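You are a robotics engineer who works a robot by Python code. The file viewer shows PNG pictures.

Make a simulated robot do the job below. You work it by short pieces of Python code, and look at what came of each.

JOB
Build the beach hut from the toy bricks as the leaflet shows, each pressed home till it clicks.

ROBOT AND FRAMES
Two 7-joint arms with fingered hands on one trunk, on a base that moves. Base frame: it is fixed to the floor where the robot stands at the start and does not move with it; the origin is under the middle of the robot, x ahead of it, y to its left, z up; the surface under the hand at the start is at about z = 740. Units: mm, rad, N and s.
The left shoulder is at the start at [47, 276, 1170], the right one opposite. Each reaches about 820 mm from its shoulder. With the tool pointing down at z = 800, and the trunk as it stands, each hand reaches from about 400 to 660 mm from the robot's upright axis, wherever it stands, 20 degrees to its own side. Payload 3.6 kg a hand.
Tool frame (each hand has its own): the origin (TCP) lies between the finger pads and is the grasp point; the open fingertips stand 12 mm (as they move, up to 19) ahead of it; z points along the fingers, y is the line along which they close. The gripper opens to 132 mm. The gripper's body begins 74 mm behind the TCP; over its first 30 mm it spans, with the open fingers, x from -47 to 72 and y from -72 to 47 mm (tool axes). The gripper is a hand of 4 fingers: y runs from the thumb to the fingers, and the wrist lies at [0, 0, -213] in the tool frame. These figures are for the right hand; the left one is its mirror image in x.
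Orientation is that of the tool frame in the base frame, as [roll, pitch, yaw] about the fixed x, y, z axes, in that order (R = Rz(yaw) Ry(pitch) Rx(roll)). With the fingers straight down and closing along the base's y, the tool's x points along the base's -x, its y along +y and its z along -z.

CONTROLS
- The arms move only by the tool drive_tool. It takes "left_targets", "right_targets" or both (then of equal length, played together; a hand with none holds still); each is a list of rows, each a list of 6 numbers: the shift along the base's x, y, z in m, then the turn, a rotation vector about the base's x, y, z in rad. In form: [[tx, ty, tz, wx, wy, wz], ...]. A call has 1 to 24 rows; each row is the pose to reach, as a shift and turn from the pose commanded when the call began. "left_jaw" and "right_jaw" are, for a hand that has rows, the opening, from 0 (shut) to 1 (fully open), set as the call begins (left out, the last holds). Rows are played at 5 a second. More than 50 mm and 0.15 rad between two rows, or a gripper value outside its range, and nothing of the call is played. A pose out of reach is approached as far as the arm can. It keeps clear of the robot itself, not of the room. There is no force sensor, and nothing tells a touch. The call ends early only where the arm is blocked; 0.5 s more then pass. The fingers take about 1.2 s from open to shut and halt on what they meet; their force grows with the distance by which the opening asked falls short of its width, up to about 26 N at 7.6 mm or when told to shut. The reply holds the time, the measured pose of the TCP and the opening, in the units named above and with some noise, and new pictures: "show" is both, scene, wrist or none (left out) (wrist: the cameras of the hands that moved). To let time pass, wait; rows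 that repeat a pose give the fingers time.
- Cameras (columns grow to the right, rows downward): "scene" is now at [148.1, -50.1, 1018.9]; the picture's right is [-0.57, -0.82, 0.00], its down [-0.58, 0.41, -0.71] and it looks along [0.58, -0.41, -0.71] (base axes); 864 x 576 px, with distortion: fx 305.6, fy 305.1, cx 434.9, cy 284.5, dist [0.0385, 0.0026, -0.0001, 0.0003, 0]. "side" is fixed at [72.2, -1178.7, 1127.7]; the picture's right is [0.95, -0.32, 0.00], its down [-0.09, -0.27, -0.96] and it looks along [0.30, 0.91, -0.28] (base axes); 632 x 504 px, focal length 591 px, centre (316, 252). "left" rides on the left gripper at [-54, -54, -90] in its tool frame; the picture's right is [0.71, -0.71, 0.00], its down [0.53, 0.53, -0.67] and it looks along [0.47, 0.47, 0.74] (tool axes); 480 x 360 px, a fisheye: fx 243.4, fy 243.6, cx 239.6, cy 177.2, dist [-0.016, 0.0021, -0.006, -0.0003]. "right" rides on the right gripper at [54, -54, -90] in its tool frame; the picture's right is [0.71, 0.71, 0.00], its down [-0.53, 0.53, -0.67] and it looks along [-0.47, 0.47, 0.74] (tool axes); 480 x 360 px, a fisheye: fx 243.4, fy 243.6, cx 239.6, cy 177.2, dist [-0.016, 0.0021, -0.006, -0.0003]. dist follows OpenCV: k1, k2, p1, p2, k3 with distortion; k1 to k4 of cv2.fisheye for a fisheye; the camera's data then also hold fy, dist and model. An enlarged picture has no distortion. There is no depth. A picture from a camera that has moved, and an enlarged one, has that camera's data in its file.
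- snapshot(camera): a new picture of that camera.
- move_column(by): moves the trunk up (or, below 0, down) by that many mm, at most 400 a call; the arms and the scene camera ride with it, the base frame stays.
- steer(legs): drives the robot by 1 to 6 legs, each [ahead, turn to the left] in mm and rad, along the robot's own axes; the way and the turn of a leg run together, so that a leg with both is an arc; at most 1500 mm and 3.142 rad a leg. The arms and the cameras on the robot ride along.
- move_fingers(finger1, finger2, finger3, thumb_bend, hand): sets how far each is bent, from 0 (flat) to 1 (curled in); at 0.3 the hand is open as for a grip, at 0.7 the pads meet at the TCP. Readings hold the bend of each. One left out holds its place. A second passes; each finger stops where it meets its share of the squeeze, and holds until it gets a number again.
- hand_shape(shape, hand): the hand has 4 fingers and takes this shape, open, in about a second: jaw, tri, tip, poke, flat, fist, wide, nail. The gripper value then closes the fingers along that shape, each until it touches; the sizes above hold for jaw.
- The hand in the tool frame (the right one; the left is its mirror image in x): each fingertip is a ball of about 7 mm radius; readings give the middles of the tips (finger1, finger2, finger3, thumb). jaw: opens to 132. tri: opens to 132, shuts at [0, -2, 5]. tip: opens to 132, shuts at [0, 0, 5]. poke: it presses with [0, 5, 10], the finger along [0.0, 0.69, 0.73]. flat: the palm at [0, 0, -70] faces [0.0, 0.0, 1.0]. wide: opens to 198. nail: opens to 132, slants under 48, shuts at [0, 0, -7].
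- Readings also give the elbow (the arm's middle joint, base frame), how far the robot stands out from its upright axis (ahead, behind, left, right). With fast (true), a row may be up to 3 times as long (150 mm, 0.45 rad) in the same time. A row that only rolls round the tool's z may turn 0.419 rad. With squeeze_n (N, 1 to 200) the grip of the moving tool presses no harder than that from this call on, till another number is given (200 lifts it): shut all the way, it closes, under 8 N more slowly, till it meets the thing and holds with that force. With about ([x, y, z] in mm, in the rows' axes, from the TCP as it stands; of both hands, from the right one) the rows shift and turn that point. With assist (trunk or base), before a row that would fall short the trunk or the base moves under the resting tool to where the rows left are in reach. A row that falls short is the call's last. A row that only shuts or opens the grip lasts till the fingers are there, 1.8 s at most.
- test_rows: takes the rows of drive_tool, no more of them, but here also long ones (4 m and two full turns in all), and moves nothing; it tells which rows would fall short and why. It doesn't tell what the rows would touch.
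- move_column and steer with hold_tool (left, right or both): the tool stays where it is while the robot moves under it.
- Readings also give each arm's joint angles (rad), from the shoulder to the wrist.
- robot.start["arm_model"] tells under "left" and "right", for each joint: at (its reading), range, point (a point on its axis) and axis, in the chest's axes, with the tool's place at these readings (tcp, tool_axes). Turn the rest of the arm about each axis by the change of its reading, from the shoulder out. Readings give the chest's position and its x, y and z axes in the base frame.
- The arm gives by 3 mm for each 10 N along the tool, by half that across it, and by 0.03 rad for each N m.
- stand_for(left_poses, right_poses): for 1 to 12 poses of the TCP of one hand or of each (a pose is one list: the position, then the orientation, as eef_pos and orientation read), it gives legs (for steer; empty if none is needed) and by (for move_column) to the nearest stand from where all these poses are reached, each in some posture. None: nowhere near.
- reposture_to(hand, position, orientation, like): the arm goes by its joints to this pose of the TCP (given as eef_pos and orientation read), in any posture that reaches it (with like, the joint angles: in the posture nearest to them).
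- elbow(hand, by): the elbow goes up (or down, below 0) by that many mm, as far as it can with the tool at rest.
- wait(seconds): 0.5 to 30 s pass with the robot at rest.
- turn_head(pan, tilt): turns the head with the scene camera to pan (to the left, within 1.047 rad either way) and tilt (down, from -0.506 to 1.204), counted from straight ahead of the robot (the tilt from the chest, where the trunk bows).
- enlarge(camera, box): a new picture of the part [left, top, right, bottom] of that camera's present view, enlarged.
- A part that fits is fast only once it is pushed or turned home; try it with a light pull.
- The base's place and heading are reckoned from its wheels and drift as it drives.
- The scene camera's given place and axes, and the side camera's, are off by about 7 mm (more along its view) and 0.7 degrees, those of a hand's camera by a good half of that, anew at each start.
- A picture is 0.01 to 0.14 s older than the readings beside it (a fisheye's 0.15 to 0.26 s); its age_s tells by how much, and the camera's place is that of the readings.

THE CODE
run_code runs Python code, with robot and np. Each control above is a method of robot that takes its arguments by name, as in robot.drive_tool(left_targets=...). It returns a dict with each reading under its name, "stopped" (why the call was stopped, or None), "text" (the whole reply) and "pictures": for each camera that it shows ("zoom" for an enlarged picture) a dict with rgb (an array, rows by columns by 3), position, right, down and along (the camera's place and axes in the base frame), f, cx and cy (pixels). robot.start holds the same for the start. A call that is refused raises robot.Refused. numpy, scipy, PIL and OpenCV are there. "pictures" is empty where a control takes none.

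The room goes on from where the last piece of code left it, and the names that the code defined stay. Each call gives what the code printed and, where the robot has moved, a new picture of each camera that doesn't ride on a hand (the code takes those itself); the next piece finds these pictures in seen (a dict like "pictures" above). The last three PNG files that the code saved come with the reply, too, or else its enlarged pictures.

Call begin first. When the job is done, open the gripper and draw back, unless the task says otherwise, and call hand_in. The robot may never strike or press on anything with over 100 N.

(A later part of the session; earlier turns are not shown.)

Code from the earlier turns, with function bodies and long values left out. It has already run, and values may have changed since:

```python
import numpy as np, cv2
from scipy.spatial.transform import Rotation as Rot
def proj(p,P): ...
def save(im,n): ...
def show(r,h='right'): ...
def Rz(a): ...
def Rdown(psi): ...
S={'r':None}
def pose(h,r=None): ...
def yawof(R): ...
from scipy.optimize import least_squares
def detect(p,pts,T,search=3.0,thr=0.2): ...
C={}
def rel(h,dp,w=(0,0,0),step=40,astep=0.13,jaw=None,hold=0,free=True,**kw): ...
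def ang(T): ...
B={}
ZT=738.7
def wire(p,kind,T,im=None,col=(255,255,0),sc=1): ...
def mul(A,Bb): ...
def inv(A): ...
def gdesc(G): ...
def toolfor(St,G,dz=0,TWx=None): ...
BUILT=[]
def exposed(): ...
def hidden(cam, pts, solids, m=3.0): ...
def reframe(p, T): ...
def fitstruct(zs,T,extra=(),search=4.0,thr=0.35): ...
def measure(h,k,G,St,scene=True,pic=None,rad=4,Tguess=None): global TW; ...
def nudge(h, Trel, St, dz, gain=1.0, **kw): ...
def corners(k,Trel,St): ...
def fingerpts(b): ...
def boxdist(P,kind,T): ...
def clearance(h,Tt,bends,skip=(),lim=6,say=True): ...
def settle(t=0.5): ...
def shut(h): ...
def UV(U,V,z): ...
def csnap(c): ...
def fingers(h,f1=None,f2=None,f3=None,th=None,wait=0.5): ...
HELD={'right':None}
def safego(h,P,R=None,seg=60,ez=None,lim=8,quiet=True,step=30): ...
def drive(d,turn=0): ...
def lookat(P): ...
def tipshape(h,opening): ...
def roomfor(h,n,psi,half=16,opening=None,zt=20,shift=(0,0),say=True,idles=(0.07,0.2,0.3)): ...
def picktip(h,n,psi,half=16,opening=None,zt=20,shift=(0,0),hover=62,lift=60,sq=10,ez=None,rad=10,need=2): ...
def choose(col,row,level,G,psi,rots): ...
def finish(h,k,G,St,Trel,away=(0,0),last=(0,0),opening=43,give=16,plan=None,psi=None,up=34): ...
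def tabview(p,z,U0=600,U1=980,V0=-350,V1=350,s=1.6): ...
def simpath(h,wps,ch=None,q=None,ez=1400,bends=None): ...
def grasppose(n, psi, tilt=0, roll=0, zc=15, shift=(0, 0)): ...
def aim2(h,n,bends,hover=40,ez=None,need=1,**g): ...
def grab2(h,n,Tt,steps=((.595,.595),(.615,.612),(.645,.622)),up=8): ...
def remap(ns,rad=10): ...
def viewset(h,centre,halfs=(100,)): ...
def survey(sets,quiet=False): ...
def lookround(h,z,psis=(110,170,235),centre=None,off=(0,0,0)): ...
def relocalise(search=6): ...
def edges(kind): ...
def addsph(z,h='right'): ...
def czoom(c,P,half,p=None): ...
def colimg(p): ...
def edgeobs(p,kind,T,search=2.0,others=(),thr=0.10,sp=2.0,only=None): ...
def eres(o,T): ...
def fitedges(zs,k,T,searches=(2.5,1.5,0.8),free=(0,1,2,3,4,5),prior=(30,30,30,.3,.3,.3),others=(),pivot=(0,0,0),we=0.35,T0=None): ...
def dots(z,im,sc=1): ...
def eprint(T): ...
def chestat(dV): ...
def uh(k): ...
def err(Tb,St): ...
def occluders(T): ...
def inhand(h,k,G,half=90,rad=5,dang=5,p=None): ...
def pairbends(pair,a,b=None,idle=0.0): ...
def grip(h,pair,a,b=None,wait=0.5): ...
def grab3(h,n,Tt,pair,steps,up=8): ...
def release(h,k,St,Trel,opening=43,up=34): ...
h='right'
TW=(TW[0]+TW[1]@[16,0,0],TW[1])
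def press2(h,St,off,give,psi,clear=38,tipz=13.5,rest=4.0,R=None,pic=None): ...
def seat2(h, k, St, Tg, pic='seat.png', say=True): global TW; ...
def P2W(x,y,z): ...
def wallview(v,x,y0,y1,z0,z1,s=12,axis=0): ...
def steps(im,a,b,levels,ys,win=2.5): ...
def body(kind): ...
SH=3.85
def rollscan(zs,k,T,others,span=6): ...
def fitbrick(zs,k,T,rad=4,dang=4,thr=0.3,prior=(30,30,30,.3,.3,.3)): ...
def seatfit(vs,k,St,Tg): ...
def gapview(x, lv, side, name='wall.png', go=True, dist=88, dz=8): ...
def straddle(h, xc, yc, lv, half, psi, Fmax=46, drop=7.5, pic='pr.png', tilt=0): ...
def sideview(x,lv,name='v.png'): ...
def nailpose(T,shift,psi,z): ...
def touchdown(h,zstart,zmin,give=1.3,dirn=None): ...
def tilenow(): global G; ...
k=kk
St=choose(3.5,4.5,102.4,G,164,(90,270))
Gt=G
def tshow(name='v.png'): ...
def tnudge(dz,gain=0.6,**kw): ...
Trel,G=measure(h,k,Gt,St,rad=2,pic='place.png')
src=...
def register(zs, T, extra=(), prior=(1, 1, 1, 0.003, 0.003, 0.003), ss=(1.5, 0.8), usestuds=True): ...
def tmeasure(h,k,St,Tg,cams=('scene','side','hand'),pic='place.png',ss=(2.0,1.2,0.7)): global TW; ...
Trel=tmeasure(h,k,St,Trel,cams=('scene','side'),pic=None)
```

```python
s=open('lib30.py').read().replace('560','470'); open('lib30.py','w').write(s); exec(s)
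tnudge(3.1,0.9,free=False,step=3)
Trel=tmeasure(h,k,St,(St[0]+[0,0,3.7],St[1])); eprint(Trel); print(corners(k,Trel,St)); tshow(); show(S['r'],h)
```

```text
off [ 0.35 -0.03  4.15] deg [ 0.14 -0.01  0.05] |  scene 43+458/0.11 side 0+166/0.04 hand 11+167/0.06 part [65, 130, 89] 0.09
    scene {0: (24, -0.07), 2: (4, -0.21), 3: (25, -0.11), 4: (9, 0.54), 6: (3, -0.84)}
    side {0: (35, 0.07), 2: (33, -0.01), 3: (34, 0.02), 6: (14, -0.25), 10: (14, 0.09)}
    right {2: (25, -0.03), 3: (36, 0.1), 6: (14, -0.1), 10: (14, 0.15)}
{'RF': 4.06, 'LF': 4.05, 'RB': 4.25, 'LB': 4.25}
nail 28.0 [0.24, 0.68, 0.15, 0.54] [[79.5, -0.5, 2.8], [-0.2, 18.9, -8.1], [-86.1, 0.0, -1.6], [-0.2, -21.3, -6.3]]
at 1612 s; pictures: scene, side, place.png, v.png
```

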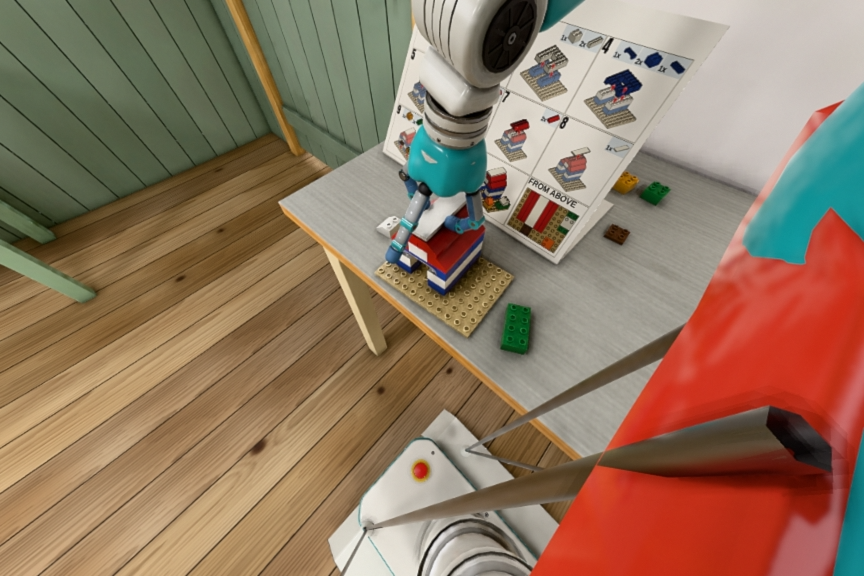

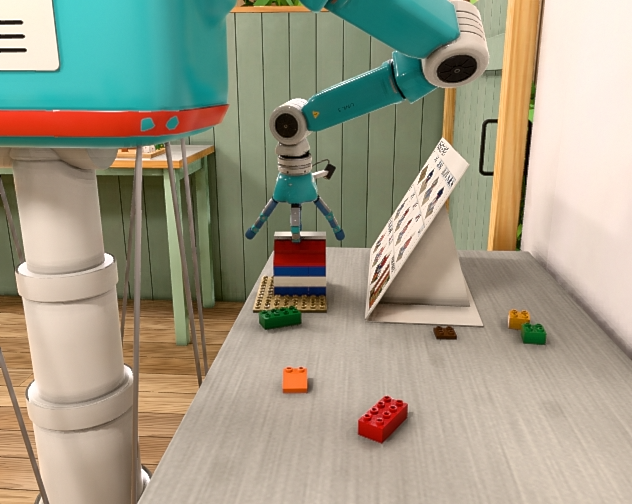

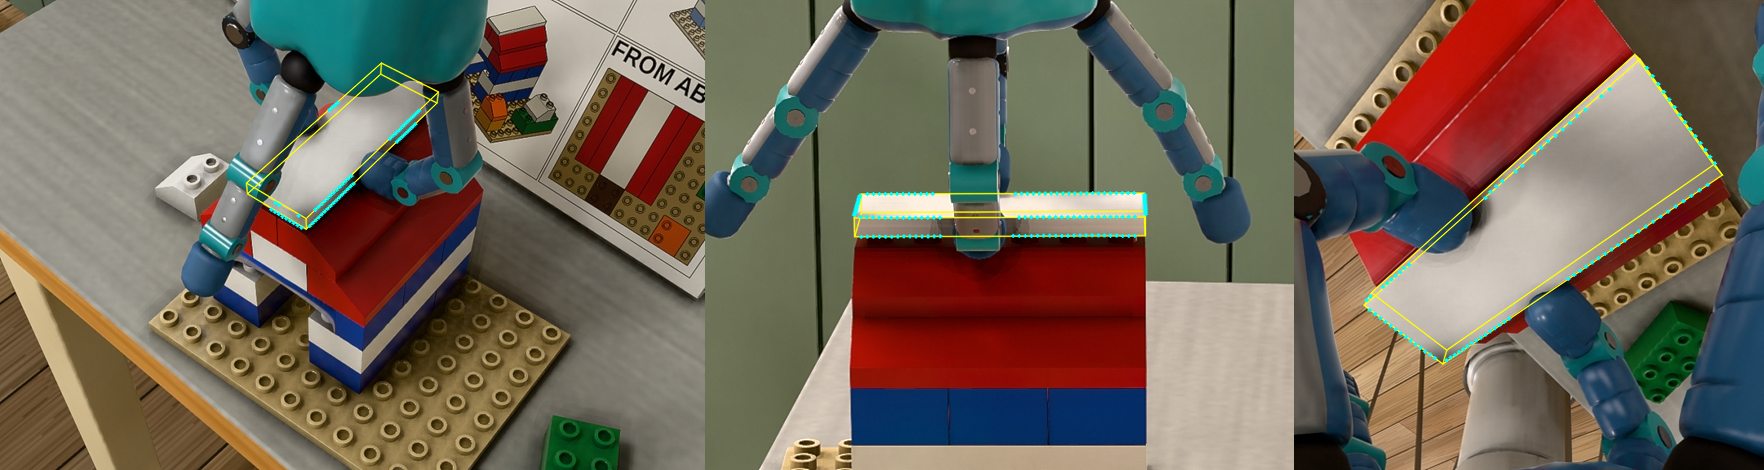

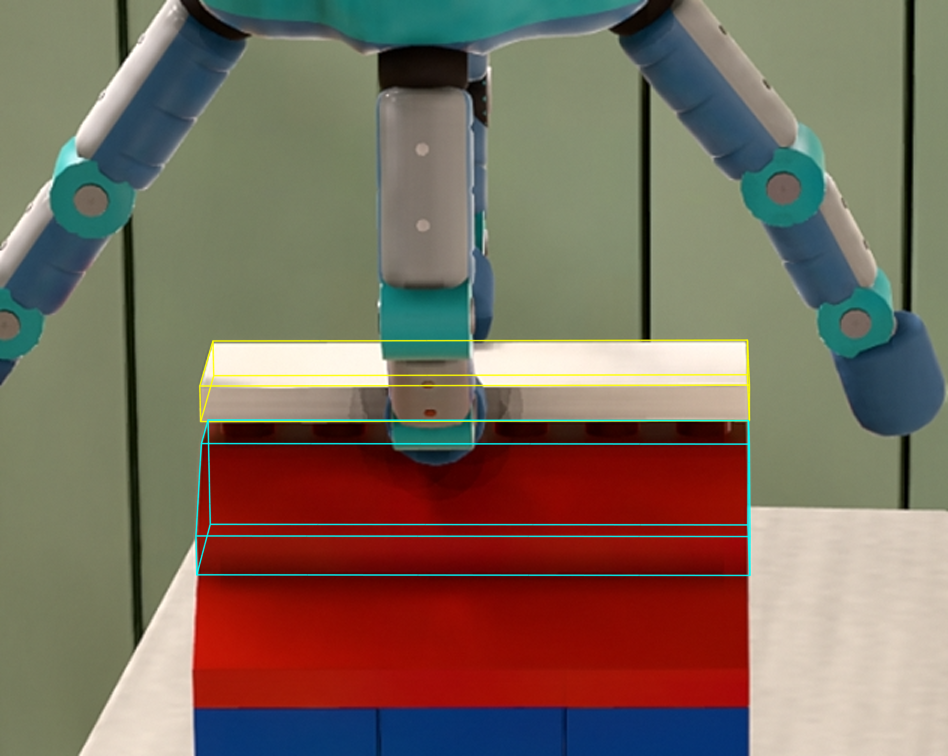

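```python
tnudge(3.0,0.5,free=False,step=3)
Trel=tmeasure(h,k,St,(St[0]+[0,0,3.7],St[1])); print(corners(k,Trel,St)); d,w=err(Trel,St)
if np.abs(d[:2]).max()<0.6 and d[2]<4.2 and np.abs(w).max()<2:
    rel(h,[0,0,0],jaw=45/132,hold=3); show(settle(),h); HELD[h]=None
    Trel=tmeasure(h,k,St,Trel); print(corners(k,Trel,St))
    rel(h,[0,0,28],step=6); settle()
    Trel=tmeasure(h,k,St,Trel); print(corners(k,Trel,St)); eprint(Trel)
```

```text
off [ 0.5  -0.02  4.15] deg [ 0.17 -0.24  0.  ] |  scene 43+456/0.11 side 0+166/0.04 hand 0+168/0.06 part [66, 129, 75] 0.05
{'RF': 4.06, 'LF': 3.99, 'RB': 4.3, 'LB': 4.23}
nail 46.6 [0.05, 0.6, 0.05, 0.49] [[96.1, -0.1, -8.6], [0.1, 29.3, -6.7], [-95.8, 0.2, -8.9], [0.3, -29.8, -5.6]]
  off [0.44 0.01 4.1 ] deg [ 0.17 -0.29  0.05] |  scene 42+452/0.12 side 0+165/0.03 hand 0+159/0.05 part [101, 127, 100] 0.04
{'RF': 4.03, 'LF': 3.95, 'RB': 4.26, 'LB': 4.18}
  off [ 0.4  -0.16  4.08] deg [ 0.15 -0.34  0.12] |  scene 43+556/0.12 side 0+165/0.04 hand 9+179/0.04 part [133, 166, 86] 0.06
{'RF': 4.03, 'LF': 3.93, 'RB': 4.23, 'LB': 4.14}
    scene {0: (29, -0.02), 2: (45, -0.09), 3: (31, -0.07), 4: (14, 0.56), 6: (2, -0.75), 10: (12, -0.56)}
    side {0: (46, 0.03), 2: (46, 0.04), 3: (46, 0.01), 6: (14, -0.17), 10: (14, 0.25)}
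    right {2: (12, -0.02), 3: (46, 0.07), 6: (14, -0.04), 10: (14, 0.57)}
at 1618 s; pictures: scene, side, place.png
```

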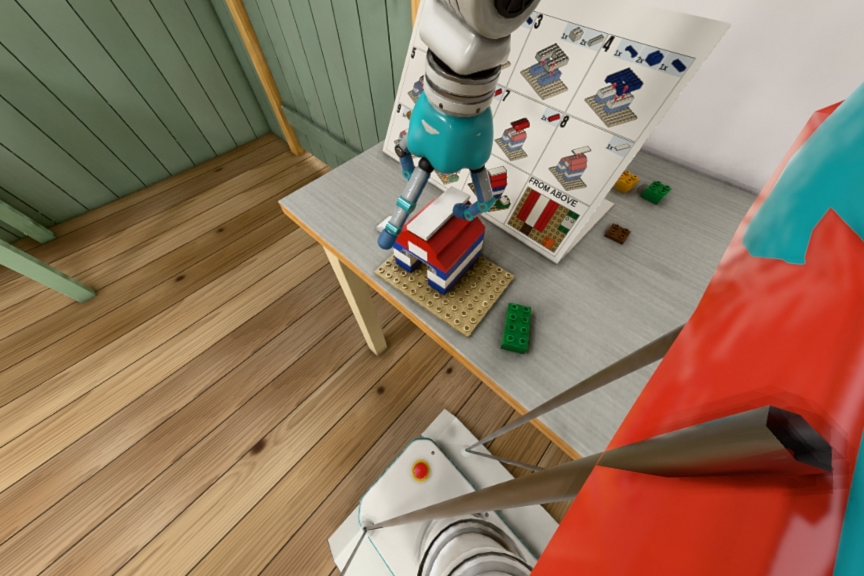

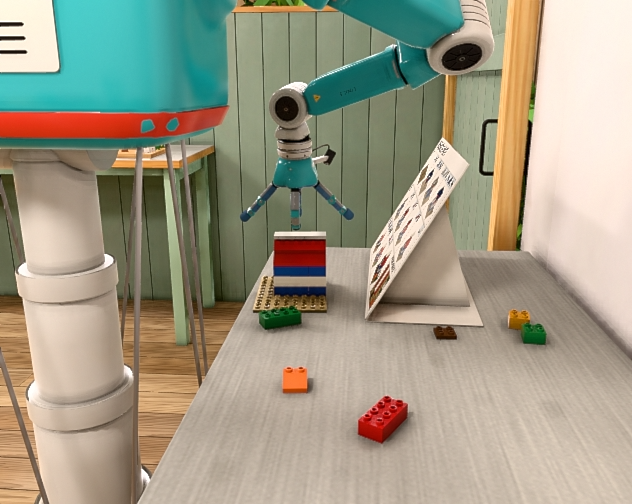

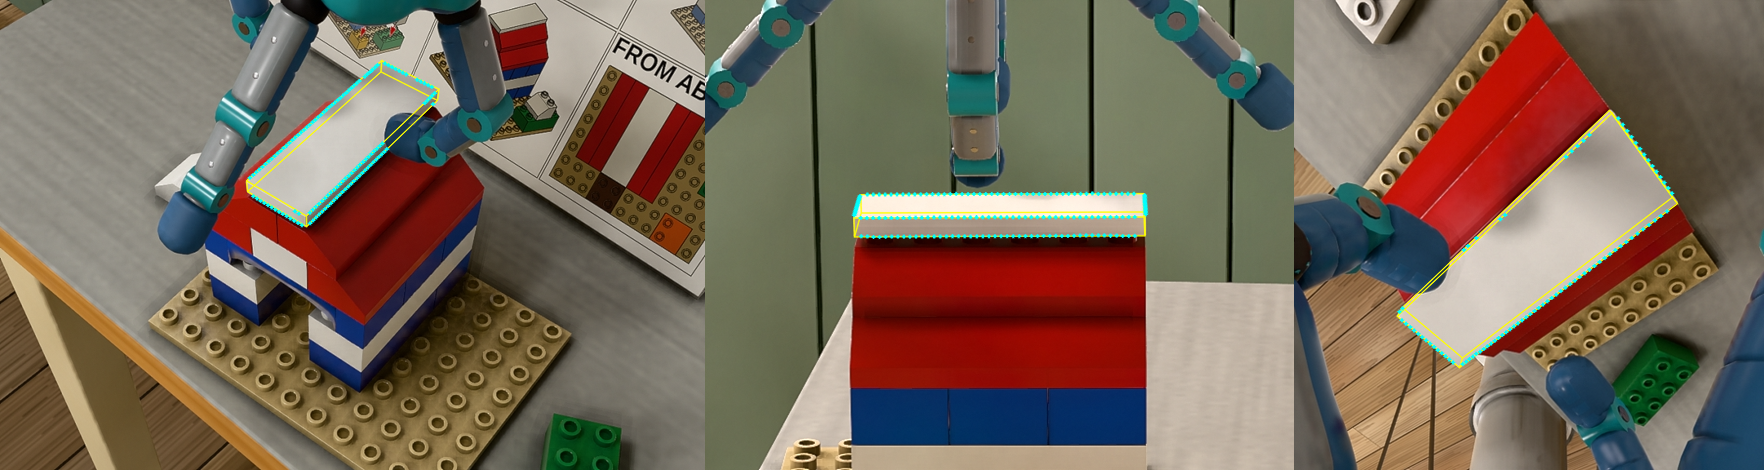

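```python
psi=ang(TW)+270; Pc=mul(TW,St)[0]
safego(h,Pc+[0,0,50],Rdown(psi)); shut(h)
press2(h,St,(0,0),13,psi,tipz=9.7,clear=45)
Trel=tmeasure(h,k,St,(St[0]+[0,0,1.0],St[1]),cams=('scene','side'),ss=(3,2,1.2,.7)); print(corners(k,Trel,St))
```

```text
at [411.  -5. 902.] elbow z 1216.3 arm 130 hand (96, 'f1-leaflet') q [ 0.94  1.11 -1.39  2.11 -2.    1.25  1.14]
  press (0, 0) tcp over studs by give [(0, 13.8), (4, 13.5), (8, 12.8), (13, 9.5)] side [-1.2 -0.7]
  off [ 0.29 -0.38  0.49] deg [0.   0.15 0.06] |  scene 43+584/0.14 side 0+171/0.02 part [161, 166] 0.06
{'RF': 0.47, 'LF': 0.51, 'RB': 0.47, 'LB': 0.51}
at 1634 s; pictures: scene, side, place.png
```

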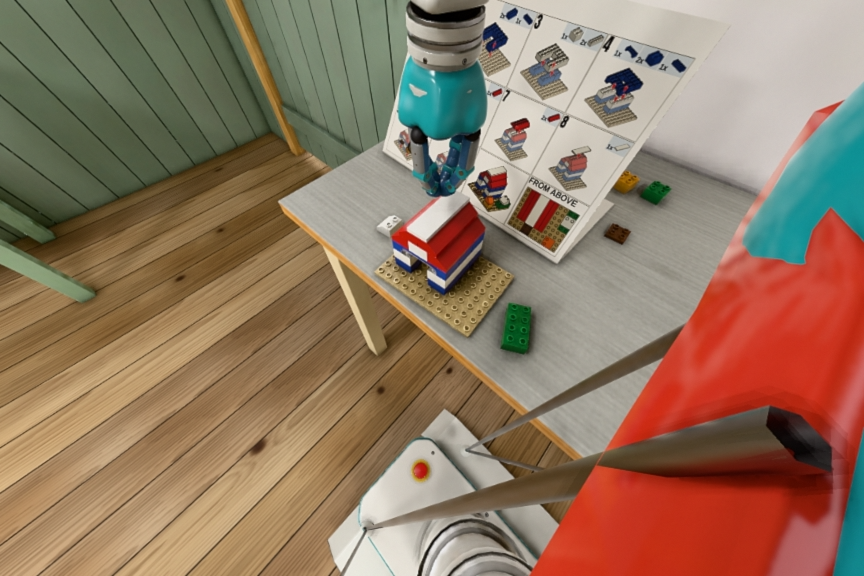

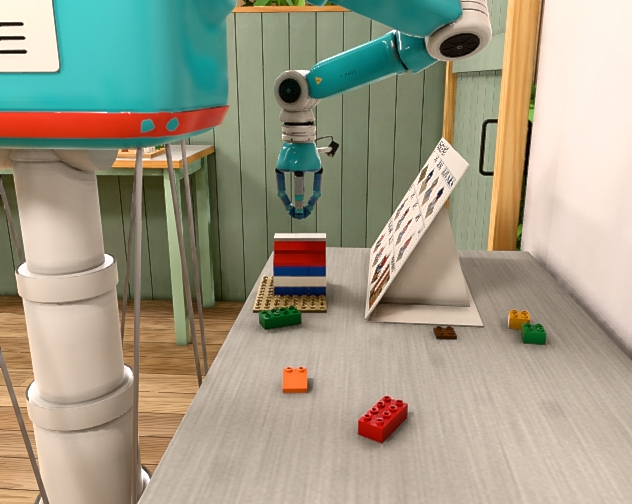

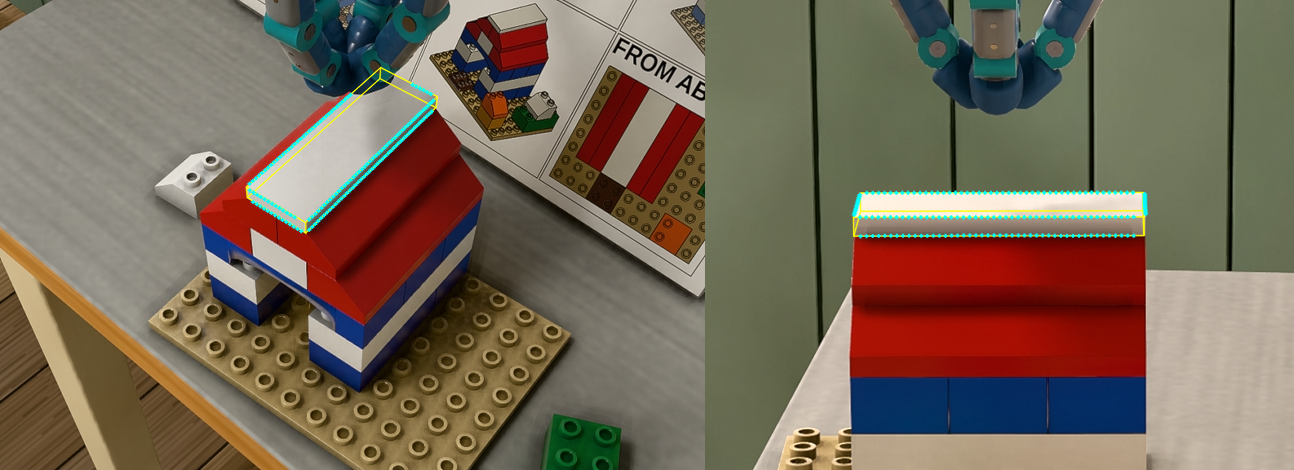

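```python
press2(h,St,(1,-26),15.5,psi,tipz=9.7,clear=30,rest=1)
press2(h,St,(1,26),15.5,psi,tipz=9.7,clear=45,rest=1)
Trel=tmeasure(h,k,St,(St[0]+[0,0,0.3],St[1]),cams=('scene','side'),pic=None); print(corners(k,Trel,St)); eprint(Trel)
sideview(-8,90)
z=czoom('scene',P2W(-24,-32,75),35); save(cv2.resize(z['rgb'],None,fx=1.5,fy=1.5),'front.png')
```

```text
press (1, -26) tcp over studs by give [(0, 10.8), (4, 9.9), (8, 9.8), (15.5, 9.6)] side [-0.3 -0.7]
  press (1, 26) tcp over studs by give [(0, 8.9), (4, 8.7), (8, 8.6), (15.5, 8.4)] side [0.3 0.3]
  off [ 0.24 -0.47  0.41] deg [0.04 0.22 0.04] |  scene 43+585/0.14 side 0+167/0.05 part [169, 166] 0.07
{'RF': 0.35, 'LF': 0.41, 'RB': 0.41, 'LB': 0.47}
    scene {0: (46, 0.07), 2: (43, -0.03), 3: (46, -0.09), 4: (14, 0.23), 6: (14, -0.35), 10: (6, -0.21)}
    side {0: (46, 0.08), 2: (46, 0.01), 3: (46, -0.05), 6: (14, 0.06), 10: (14, 0.68)}
at 1651 s; pictures: scene, side, v.png, front.png
```

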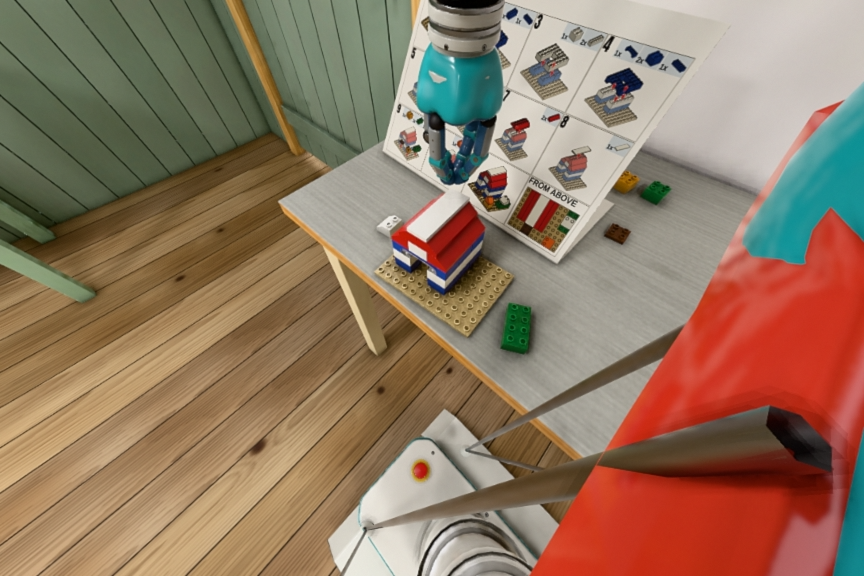

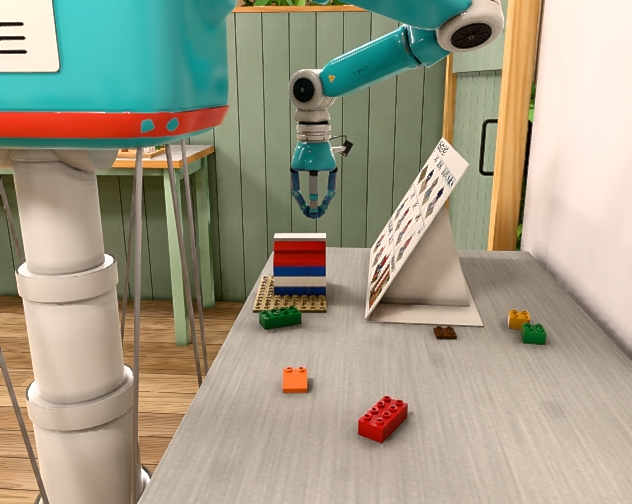

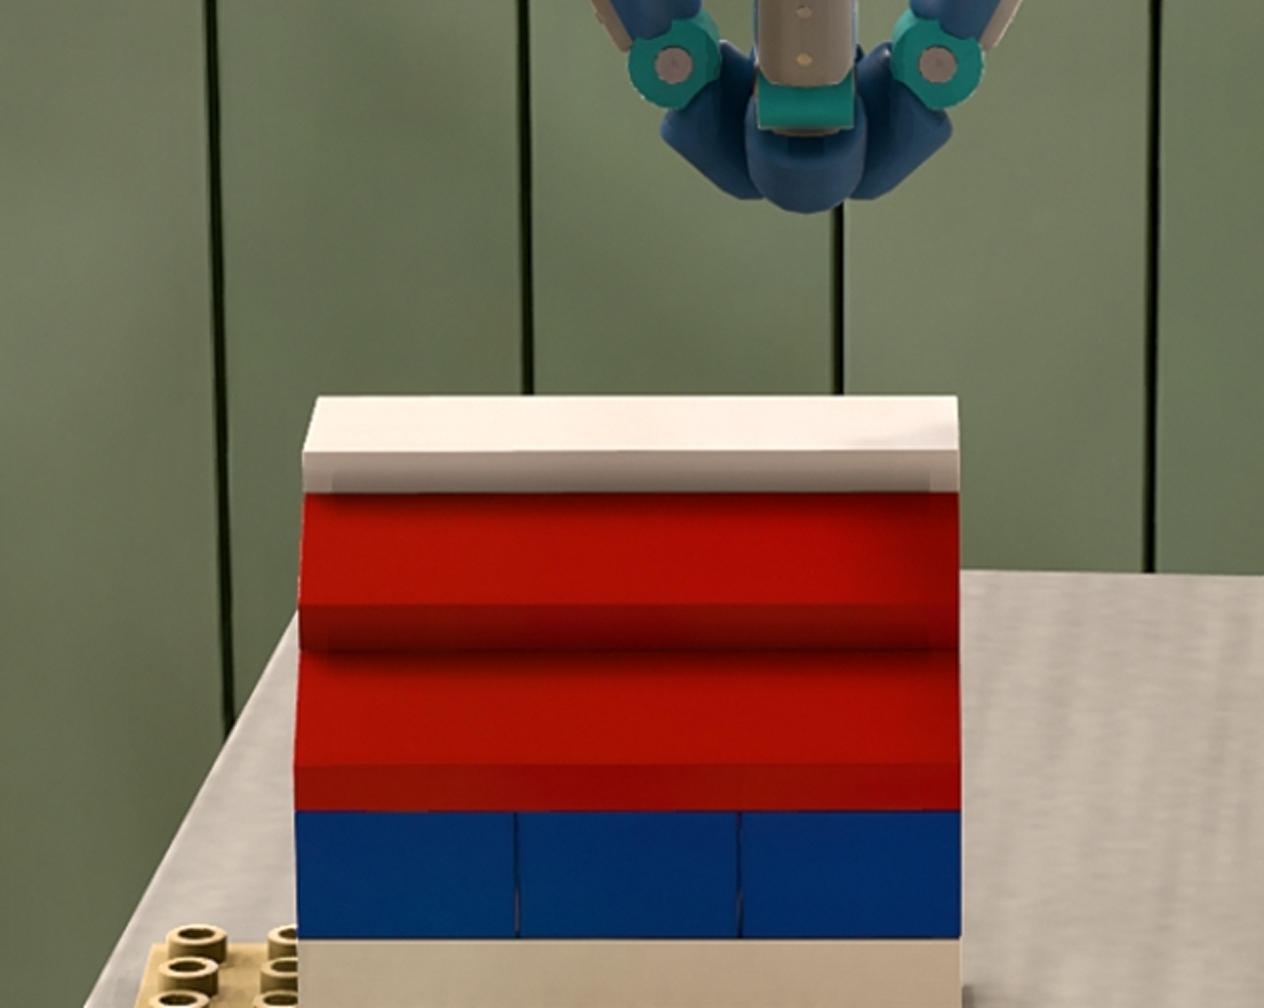

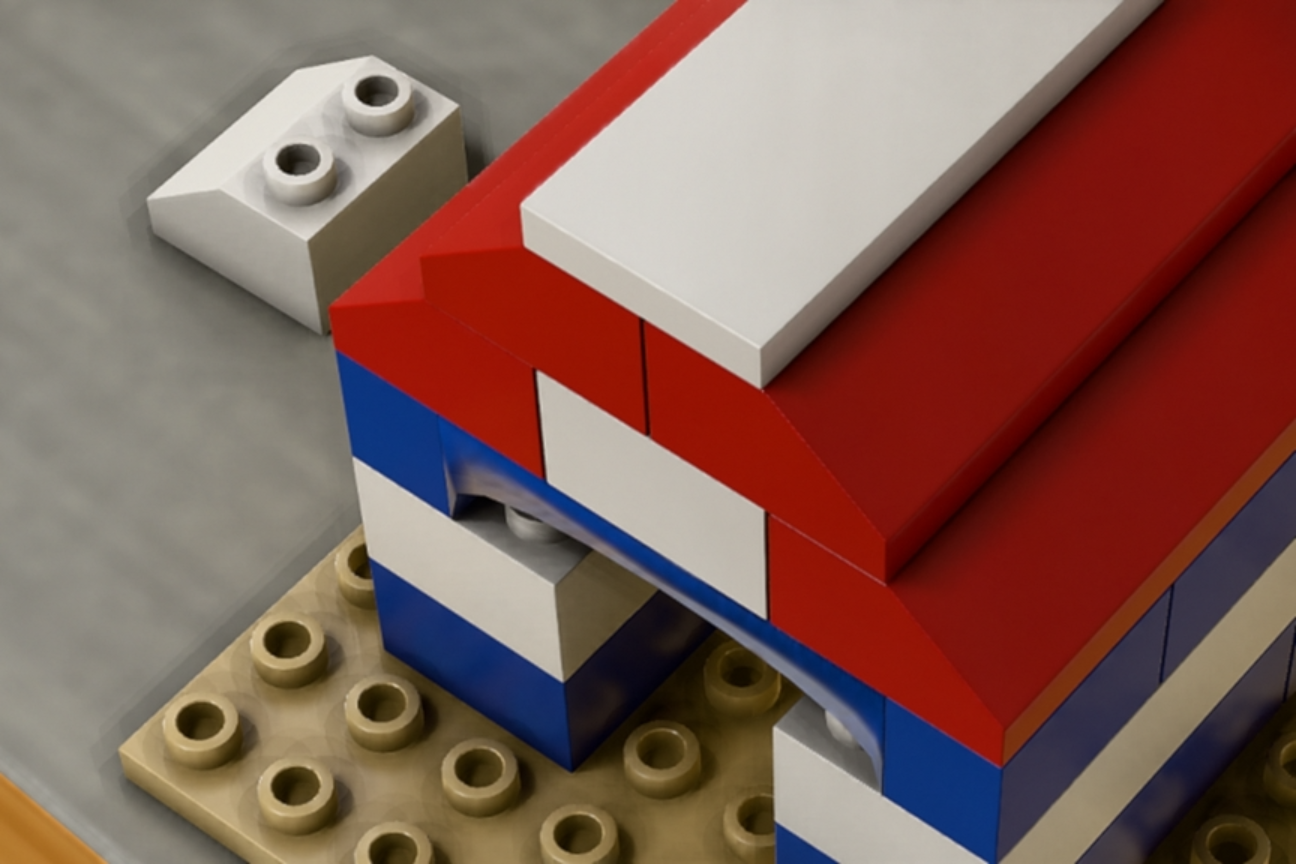

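```python
BUILT.append((k,St))
safego(h,UV(420,-100,915),Rdown(ang(TW)+270))
rel(h,[0,0,0],jaw=0.6); ims=[]
for b in (0.7,0.8,0.9,1.0):
    r=fingers(h,b,0.56,0.0,0.56,wait=0.8); print(b,r['right_bend'],r['right_fingertips'][0])
    ims.append(czoom('side',C[h][0]+[0,0,40],42)['rgb'][:,60:560])
r=fingers(h,1.0,0.56,1.0,0.56,wait=1.0); print(r['right_bend'],r['right_fingertips'],r['stopped'])
ims.append(czoom('side',C[h][0]+[0,0,40],42)['rgb'][:,60:560]); ims.append(cv2.resize(csnap(h)['rgb'],(672,504))[:,86:586])
save(np.vstack([np.hstack(ims[:3]),np.hstack(ims[3:])]),'v.png')
```

```text
  at [ 420. -100.  915.] elbow z 1224.1 arm 135 hand (142, 'f1-leaflet') q [ 0.82  1.25 -1.42  2.45 -2.18  1.3   1.34]
0.7 [0.7, 0.56, 0.04, 0.56] [6.8, 0.2, 4.9]
0.8 [0.8, 0.56, 0.01, 0.56] [-7.1, 0.4, -6.9]
0.9 [0.9, 0.56, 0.01, 0.56] [-15.3, -0.2, -21.9]
1.0 [1.0, 0.56, 0.01, 0.56] [-16.6, 0.8, -38.9]
[1.0, 0.56, 0.74, 0.56] [[-16.6, 0.8, -38.9], [-0.2, 29.8, 4.1], [-4.4, -0.1, -2.0], [0.1, -29.9, 5.0]] None
at 1663 s; pictures: scene, side, v.png
```

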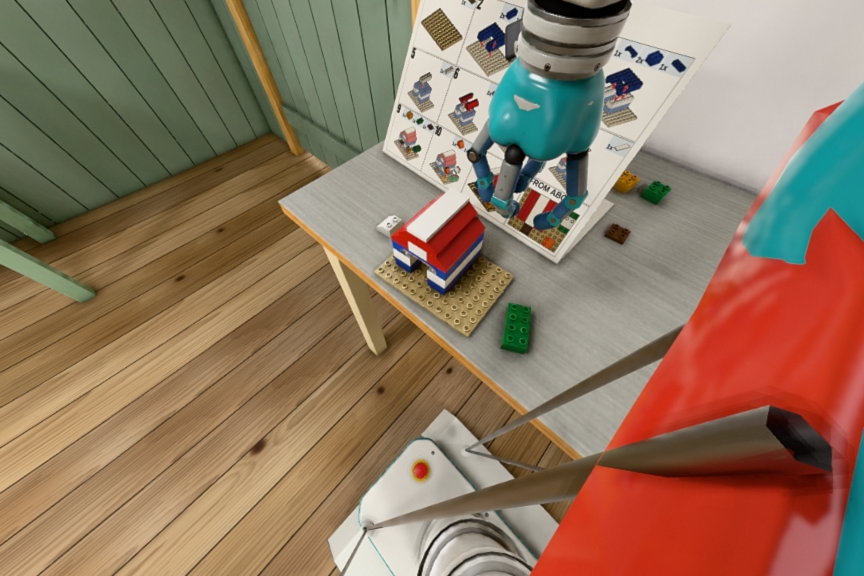

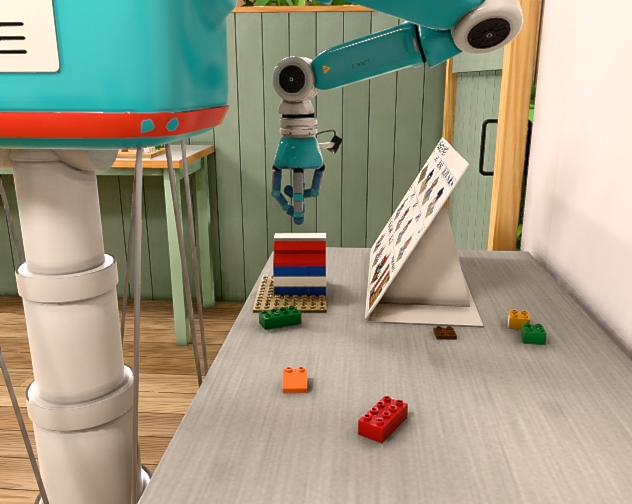

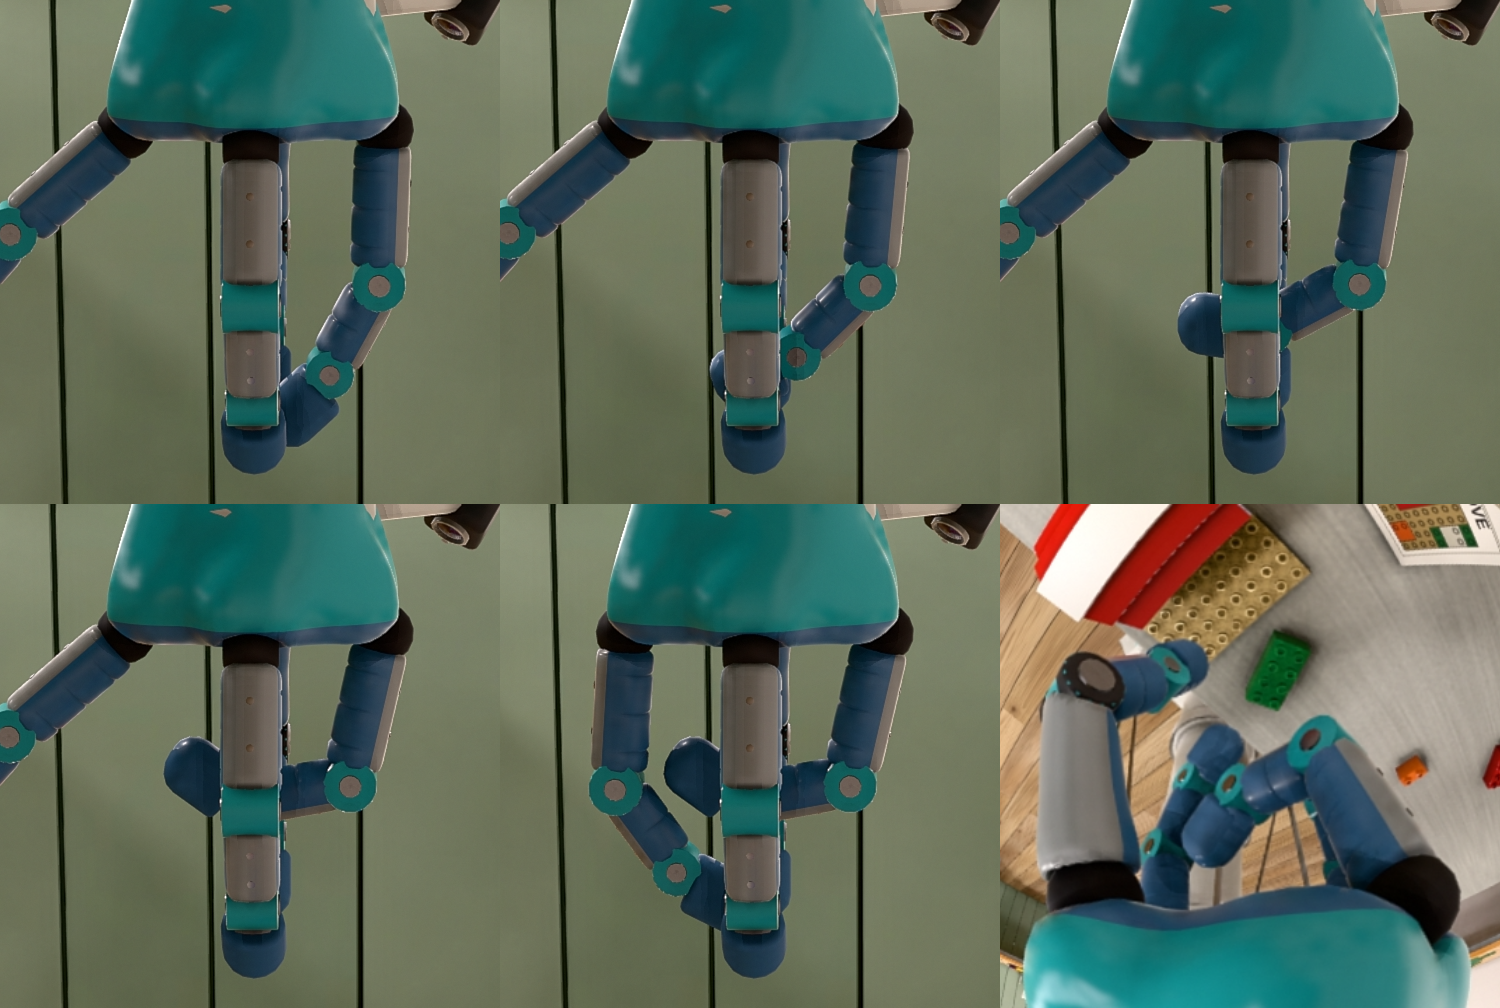

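```python
fingers(h,None,0.3,0.0,0.3,wait=0.8); ims=[]
for b1,b3 in ((0.6,0.0),(0.5,0.2),(0.42,0.3)):
    r=fingers(h,b1,0.3,b3,0.3,wait=0.8); print(r['right_bend'],r['right_fingertips'][0],r['right_fingertips'][2])
    z=czoom('side',C[h][0]+[0,0,40],55); Tt=pose(h)
    X,Z=np.meshgrid(np.arange(-110,90,1/3),np.arange(-100,20,1/3))
    uv=proj(z,Tt[0]+np.stack([X,0*X,Z],-1)@Tt[1].T).astype(np.float32); im=cv2.remap(z['rgb'],uv[...,0],uv[...,1],cv2.INTER_CUBIC)
    for x in range(-100,90,20): cv2.line(im,((x+110)*3,0),((x+110)*3,359),(255,255,0) if x else (255,0,255),1); cv2.putText(im,str(x),((x+110)*3+2,10),0,0.35,(255,255,0))
    for zz in range(-80,20,20): cv2.line(im,(0,(zz+100)*3),(599,(zz+100)*3),(255,255,0) if zz else (255,0,255),1)
    for sg,b in((1,b1),(-1,b3)):
        P,rr=fingerpts(b)
        for p_ in P[[0,2,5]]: cv2.circle(im,(int((sg*p_[0]+110)*3),int((p_[1]+100)*3)),3,(255,0,0),-1)
    ims.append(im)
save(cv2.resize(np.vstack(ims),None,fx=1.5,fy=1.5),'v.png')
```

```text
[0.6, 0.3, 0.05, 0.32] [22.8, -0.4, 5.5] [-96.1, -0.2, -9.7]
[0.5, 0.3, 0.19, 0.32] [40.6, 0.0, 5.9] [-84.9, 0.4, 0.1]
[0.42, 0.3, 0.3, 0.32] [52.9, 0.3, 5.1] [-72.8, -0.3, 4.8]
at 1671 s; pictures: scene, side, v.png
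```

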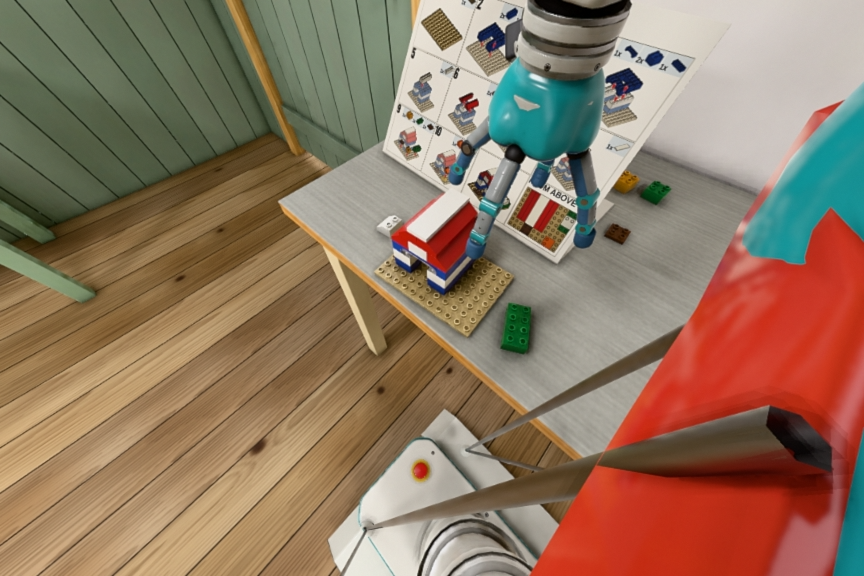

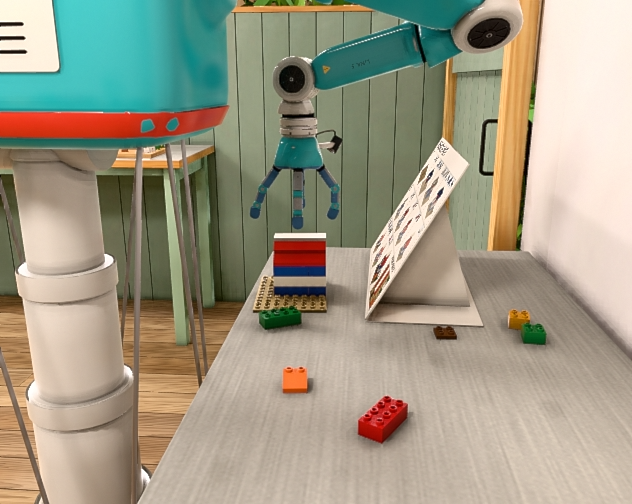

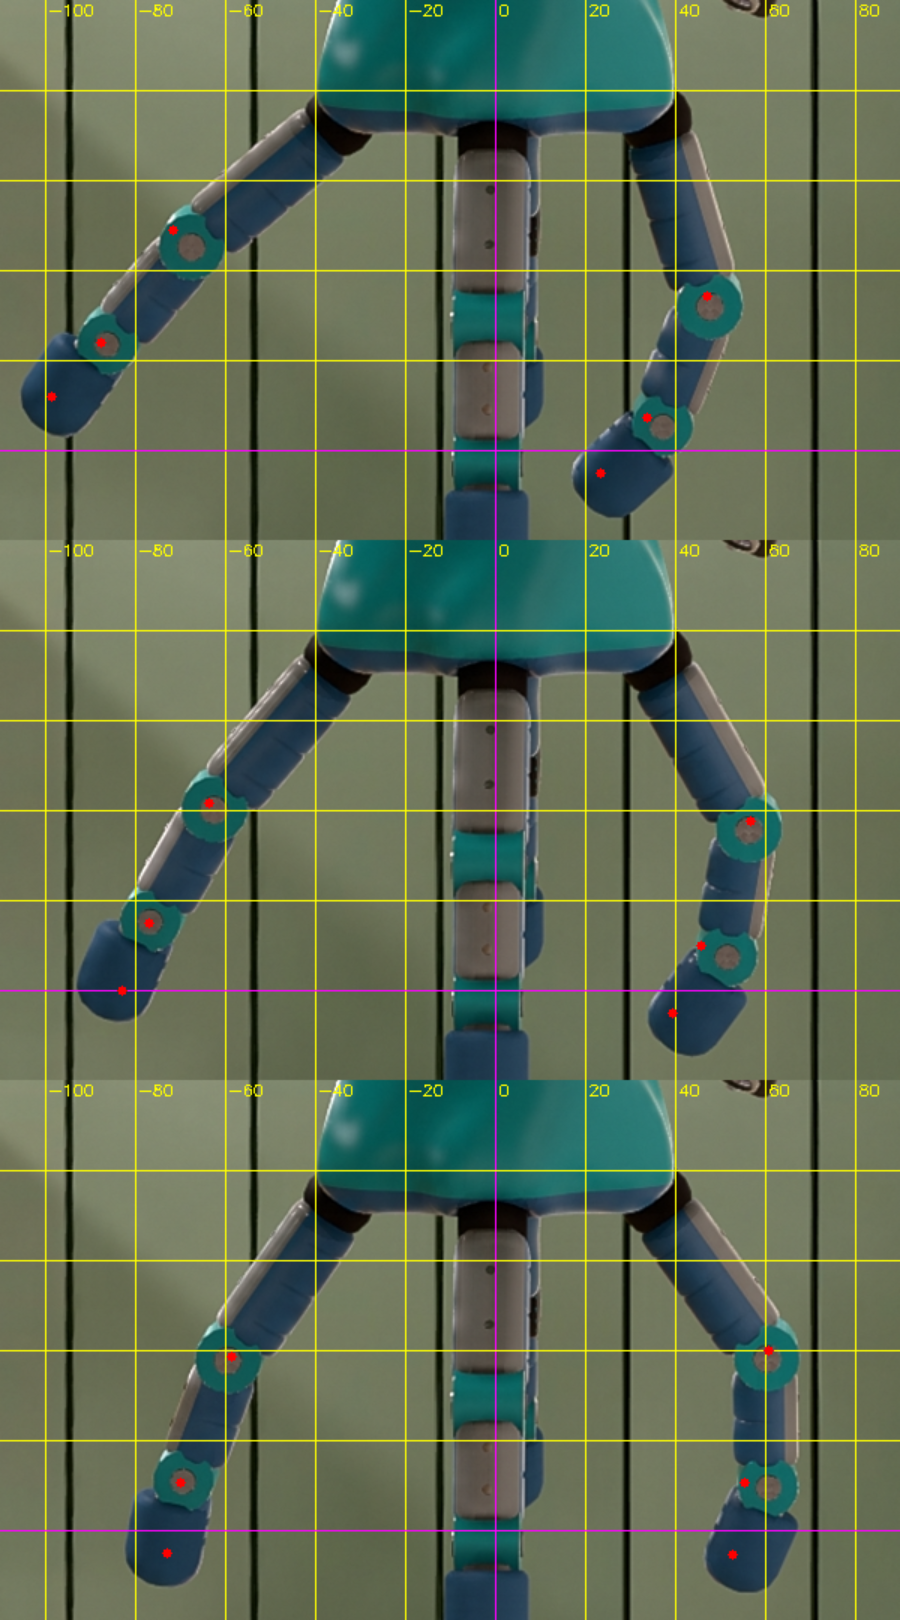

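```python
src=r'''
FB=[0,0.05,0.19,0.3,0.42,0.5,0.6,0.7,0.8,0.9,1.0]
FT=np.array([[98.5,-12],[96,-9.5],[84.5,0],[73,5],[52.8,5.3],[40,5.4],[23.2,5.2],[7,5],[-7,-7],[-15.3,-22],[-16.6,-39]])
FD=np.array([[88,-25.5],[86,-23.5],[76.7,-15.3],[69.3,-10.9],[60.4,-9.5],[51.5,-7.3],[37.3,-5.1],[20.8,-7.3],[12.2,-12.6],[5,-20],[-1,-29]])
FK=np.array([[68.5,-47],[67.3,-45.3],[62.4,-40],[59.3,-37.8],[60.2,-38],[56.4,-35.6],[47.8,-31.8],[34.3,-32.4],[31.9,-32.4],[29.5,-33],[27.3,-33.5]])
def fingerpts(b):
    f=lambda A:np.array([np.interp(b,FB,A[:,0]),np.interp(b,FB,A[:,1])]); tip,dj,mj=f(FT),f(FD),f(FK); b0=np.array([36.,-75])
    u=(tip-dj)/np.linalg.norm(tip-dj); out=np.array([u[1],-u[0]])
    P=[tip,tip+2.8*out,(tip+dj)/2+2*out,dj,dj*.67+mj*.33,dj*.33+mj*.67,mj,mj*.67+b0*.33,mj*.33+b0*.67,b0]
    return np.array(P),np.array([7.3,7.2,8,8,8,8,9,8.5,8.5,8.5])
def rb(r): return float(np.interp(-r,-FT[3:9,0],FB[3:9]))
def offgrasp(T,psi,dx=0,tilt=0,roll=0,zc=13,shift=(0,0),dy=0):
    # the part's middle lies at dx,dy in the tool frame
    psi=ang(T)+90*round((psi-ang(T))/90); R=Rdown(psi)@Rot.from_euler('yx',[tilt,roll],degrees=True).as_matrix()
    c=np.array([*(T[0]+T[1]@[shift[0],shift[1],0])[:2],ZT+zc]); return (c-R@[dx,dy,5.2],R)
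'''
open('lib31.py','w').write(src); exec(src)
n='g4'; kk,T=B[n]
for dx in (-11,-8):
    bends=[rb(22.8+dx+6),0,rb(22.8-dx+6),0]; Tt=offgrasp(T,277,dx=dx,zc=13.5); print(dx,np.round(bends,3)); clearance(h,Tt,bends,skip=[n],lim=25)
    G_=mul(inv(Tt),T); St=choose(9.5,5.5,19.2,G_,254,(90,270)); print(yawof(toolfor(St,G_)[1]))
    for dz in (3.5,20,40,70): clearance(h,toolfor(St,G_,dz),bends,skip=[n],lim=22)
```

```text
-11 [0.633 0.    0.501 0.   ]
  clearance {'f1': (4.2, 'table'), 'f2': (16.3, 'plate'), 'f3': (4.2, 'table'), 'th': (23.4, 'table')}
-105.71044262348362
  clearance {'f1': (-8.8, 'built9'), 'f2': (12.6, 'leaflet'), 'f3': (14.0, 'table'), 'palm': (19.6, 'built14'), 'cam': (-2.0, 'built15')}
  clearance {'f1': (-10.3, 'built12'), 'f2': (20.9, 'leaflet'), 'cam': (14.1, 'built15')}
  clearance {'f1': (-2.6, 'built12')}
  clearance {'f1': (13.4, 'built14')}
-8 [0.615 0.    0.519 0.   ]
  clearance {'f1': (4.1, 'table'), 'f2': (17.3, 'plate'), 'f3': (4.2, 'table'), 'th': (23.4, 'table')}
-105.71044262348362
  clearance {'f1': (-8.8, 'built9'), 'f2': (12.4, 'leaflet'), 'f3': (14.0, 'table'), 'palm': (21.3, 'built14'), 'cam': (-1.0, 'built15')}
  clearance {'f1': (-10.0, 'built12'), 'f2': (20.7, 'leaflet'), 'cam': (14.7, 'built15')}
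  clearance {'f1': (-2.7, 'built12')}
  clearance {'f1': (13.3, 'built14')}
at 1671 s; pictures: none, as the robot has not moved
```

```python
bo=rb(38.8+6.5); bends=[bo,1.0,bo,0.0]; Tt=offgrasp(T,367,zc=14); clearance(h,Tt,bends,skip=[n],lim=25)
G_=mul(inv(Tt),T); St=choose(9.5,5.5,19.2,G_,344,(90,270)); print(yawof(toolfor(St,G_)[1]),bo)
for dz in (3.5,20,40,70): clearance(h,toolfor(St,G_,dz),bends,skip=[n],lim=22)
simpath(h,[(UV(420,-130,900),Rdown(260)),(Tt[0]+[0,0,100],Tt[1]),(Tt[0]+[0,0,40],Tt[1]),Tt,toolfor(St,G_,40),toolfor(St,G_,3)],ez=1220,bends=bends)
```

```text
clearance {'f1': (5.0, 'table'), 'f3': (5.0, 'table'), 'th': (23.9, 'table')}
-15.710442623483626 0.466875
  clearance {'f1': (5.6, 'plate'), 'f2': (9.5, 'built12'), 'f3': (14.8, 'table')}
  clearance {'f1': (21.2, 'plate'), 'f2': (11.9, 'built12')}
  clearance ok, least 25
  clearance ok, least 41
   [ 420. -130.  900.] miss 2.7 elbow [ 686. -163. 1220.] [ 0.84  1.24 -1.57  2.48 -2.29  1.25 -0.24] arm 132 hand (156, 'f2-leaflet')
   [ 395. -164.  858.] miss 0.0 elbow [ 632.  -90. 1220.] [ 1.11  1.   -2.09  2.45 -2.56  1.11 -1.7 ] arm 139 hand (131, 'f3-leaflet')
   [ 395. -164.  798.] miss 0.0 elbow [ 540.  -26. 1220.] [ 1.3   0.65 -2.47  2.24 -2.76  0.86 -1.25] arm 145 hand (100, 'f3-leaflet')
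   [ 395. -164.  758.] miss 1.1 elbow [ 515.  -23. 1194.] [ 1.25  0.54 -2.54  2.1  -2.83  0.79 -1.14] arm 125 hand (84, 'f3-leaflet')
   [435. -99. 804.] miss 0.0 elbow [ 641. -100. 1220.] [ 1.08  1.03 -2.05  2.14 -2.42  0.87 -1.57] arm 115 hand (65, 'f3-leaflet')
   [435. -99. 767.] miss 0.0 elbow [ 591.  -55. 1220.] [ 1.22  0.83 -2.34  2.01 -2.55  0.68 -1.28] arm 96 hand (46, 'f3-leaflet')
at 1671 s; pictures: none, as the robot has not moved
```

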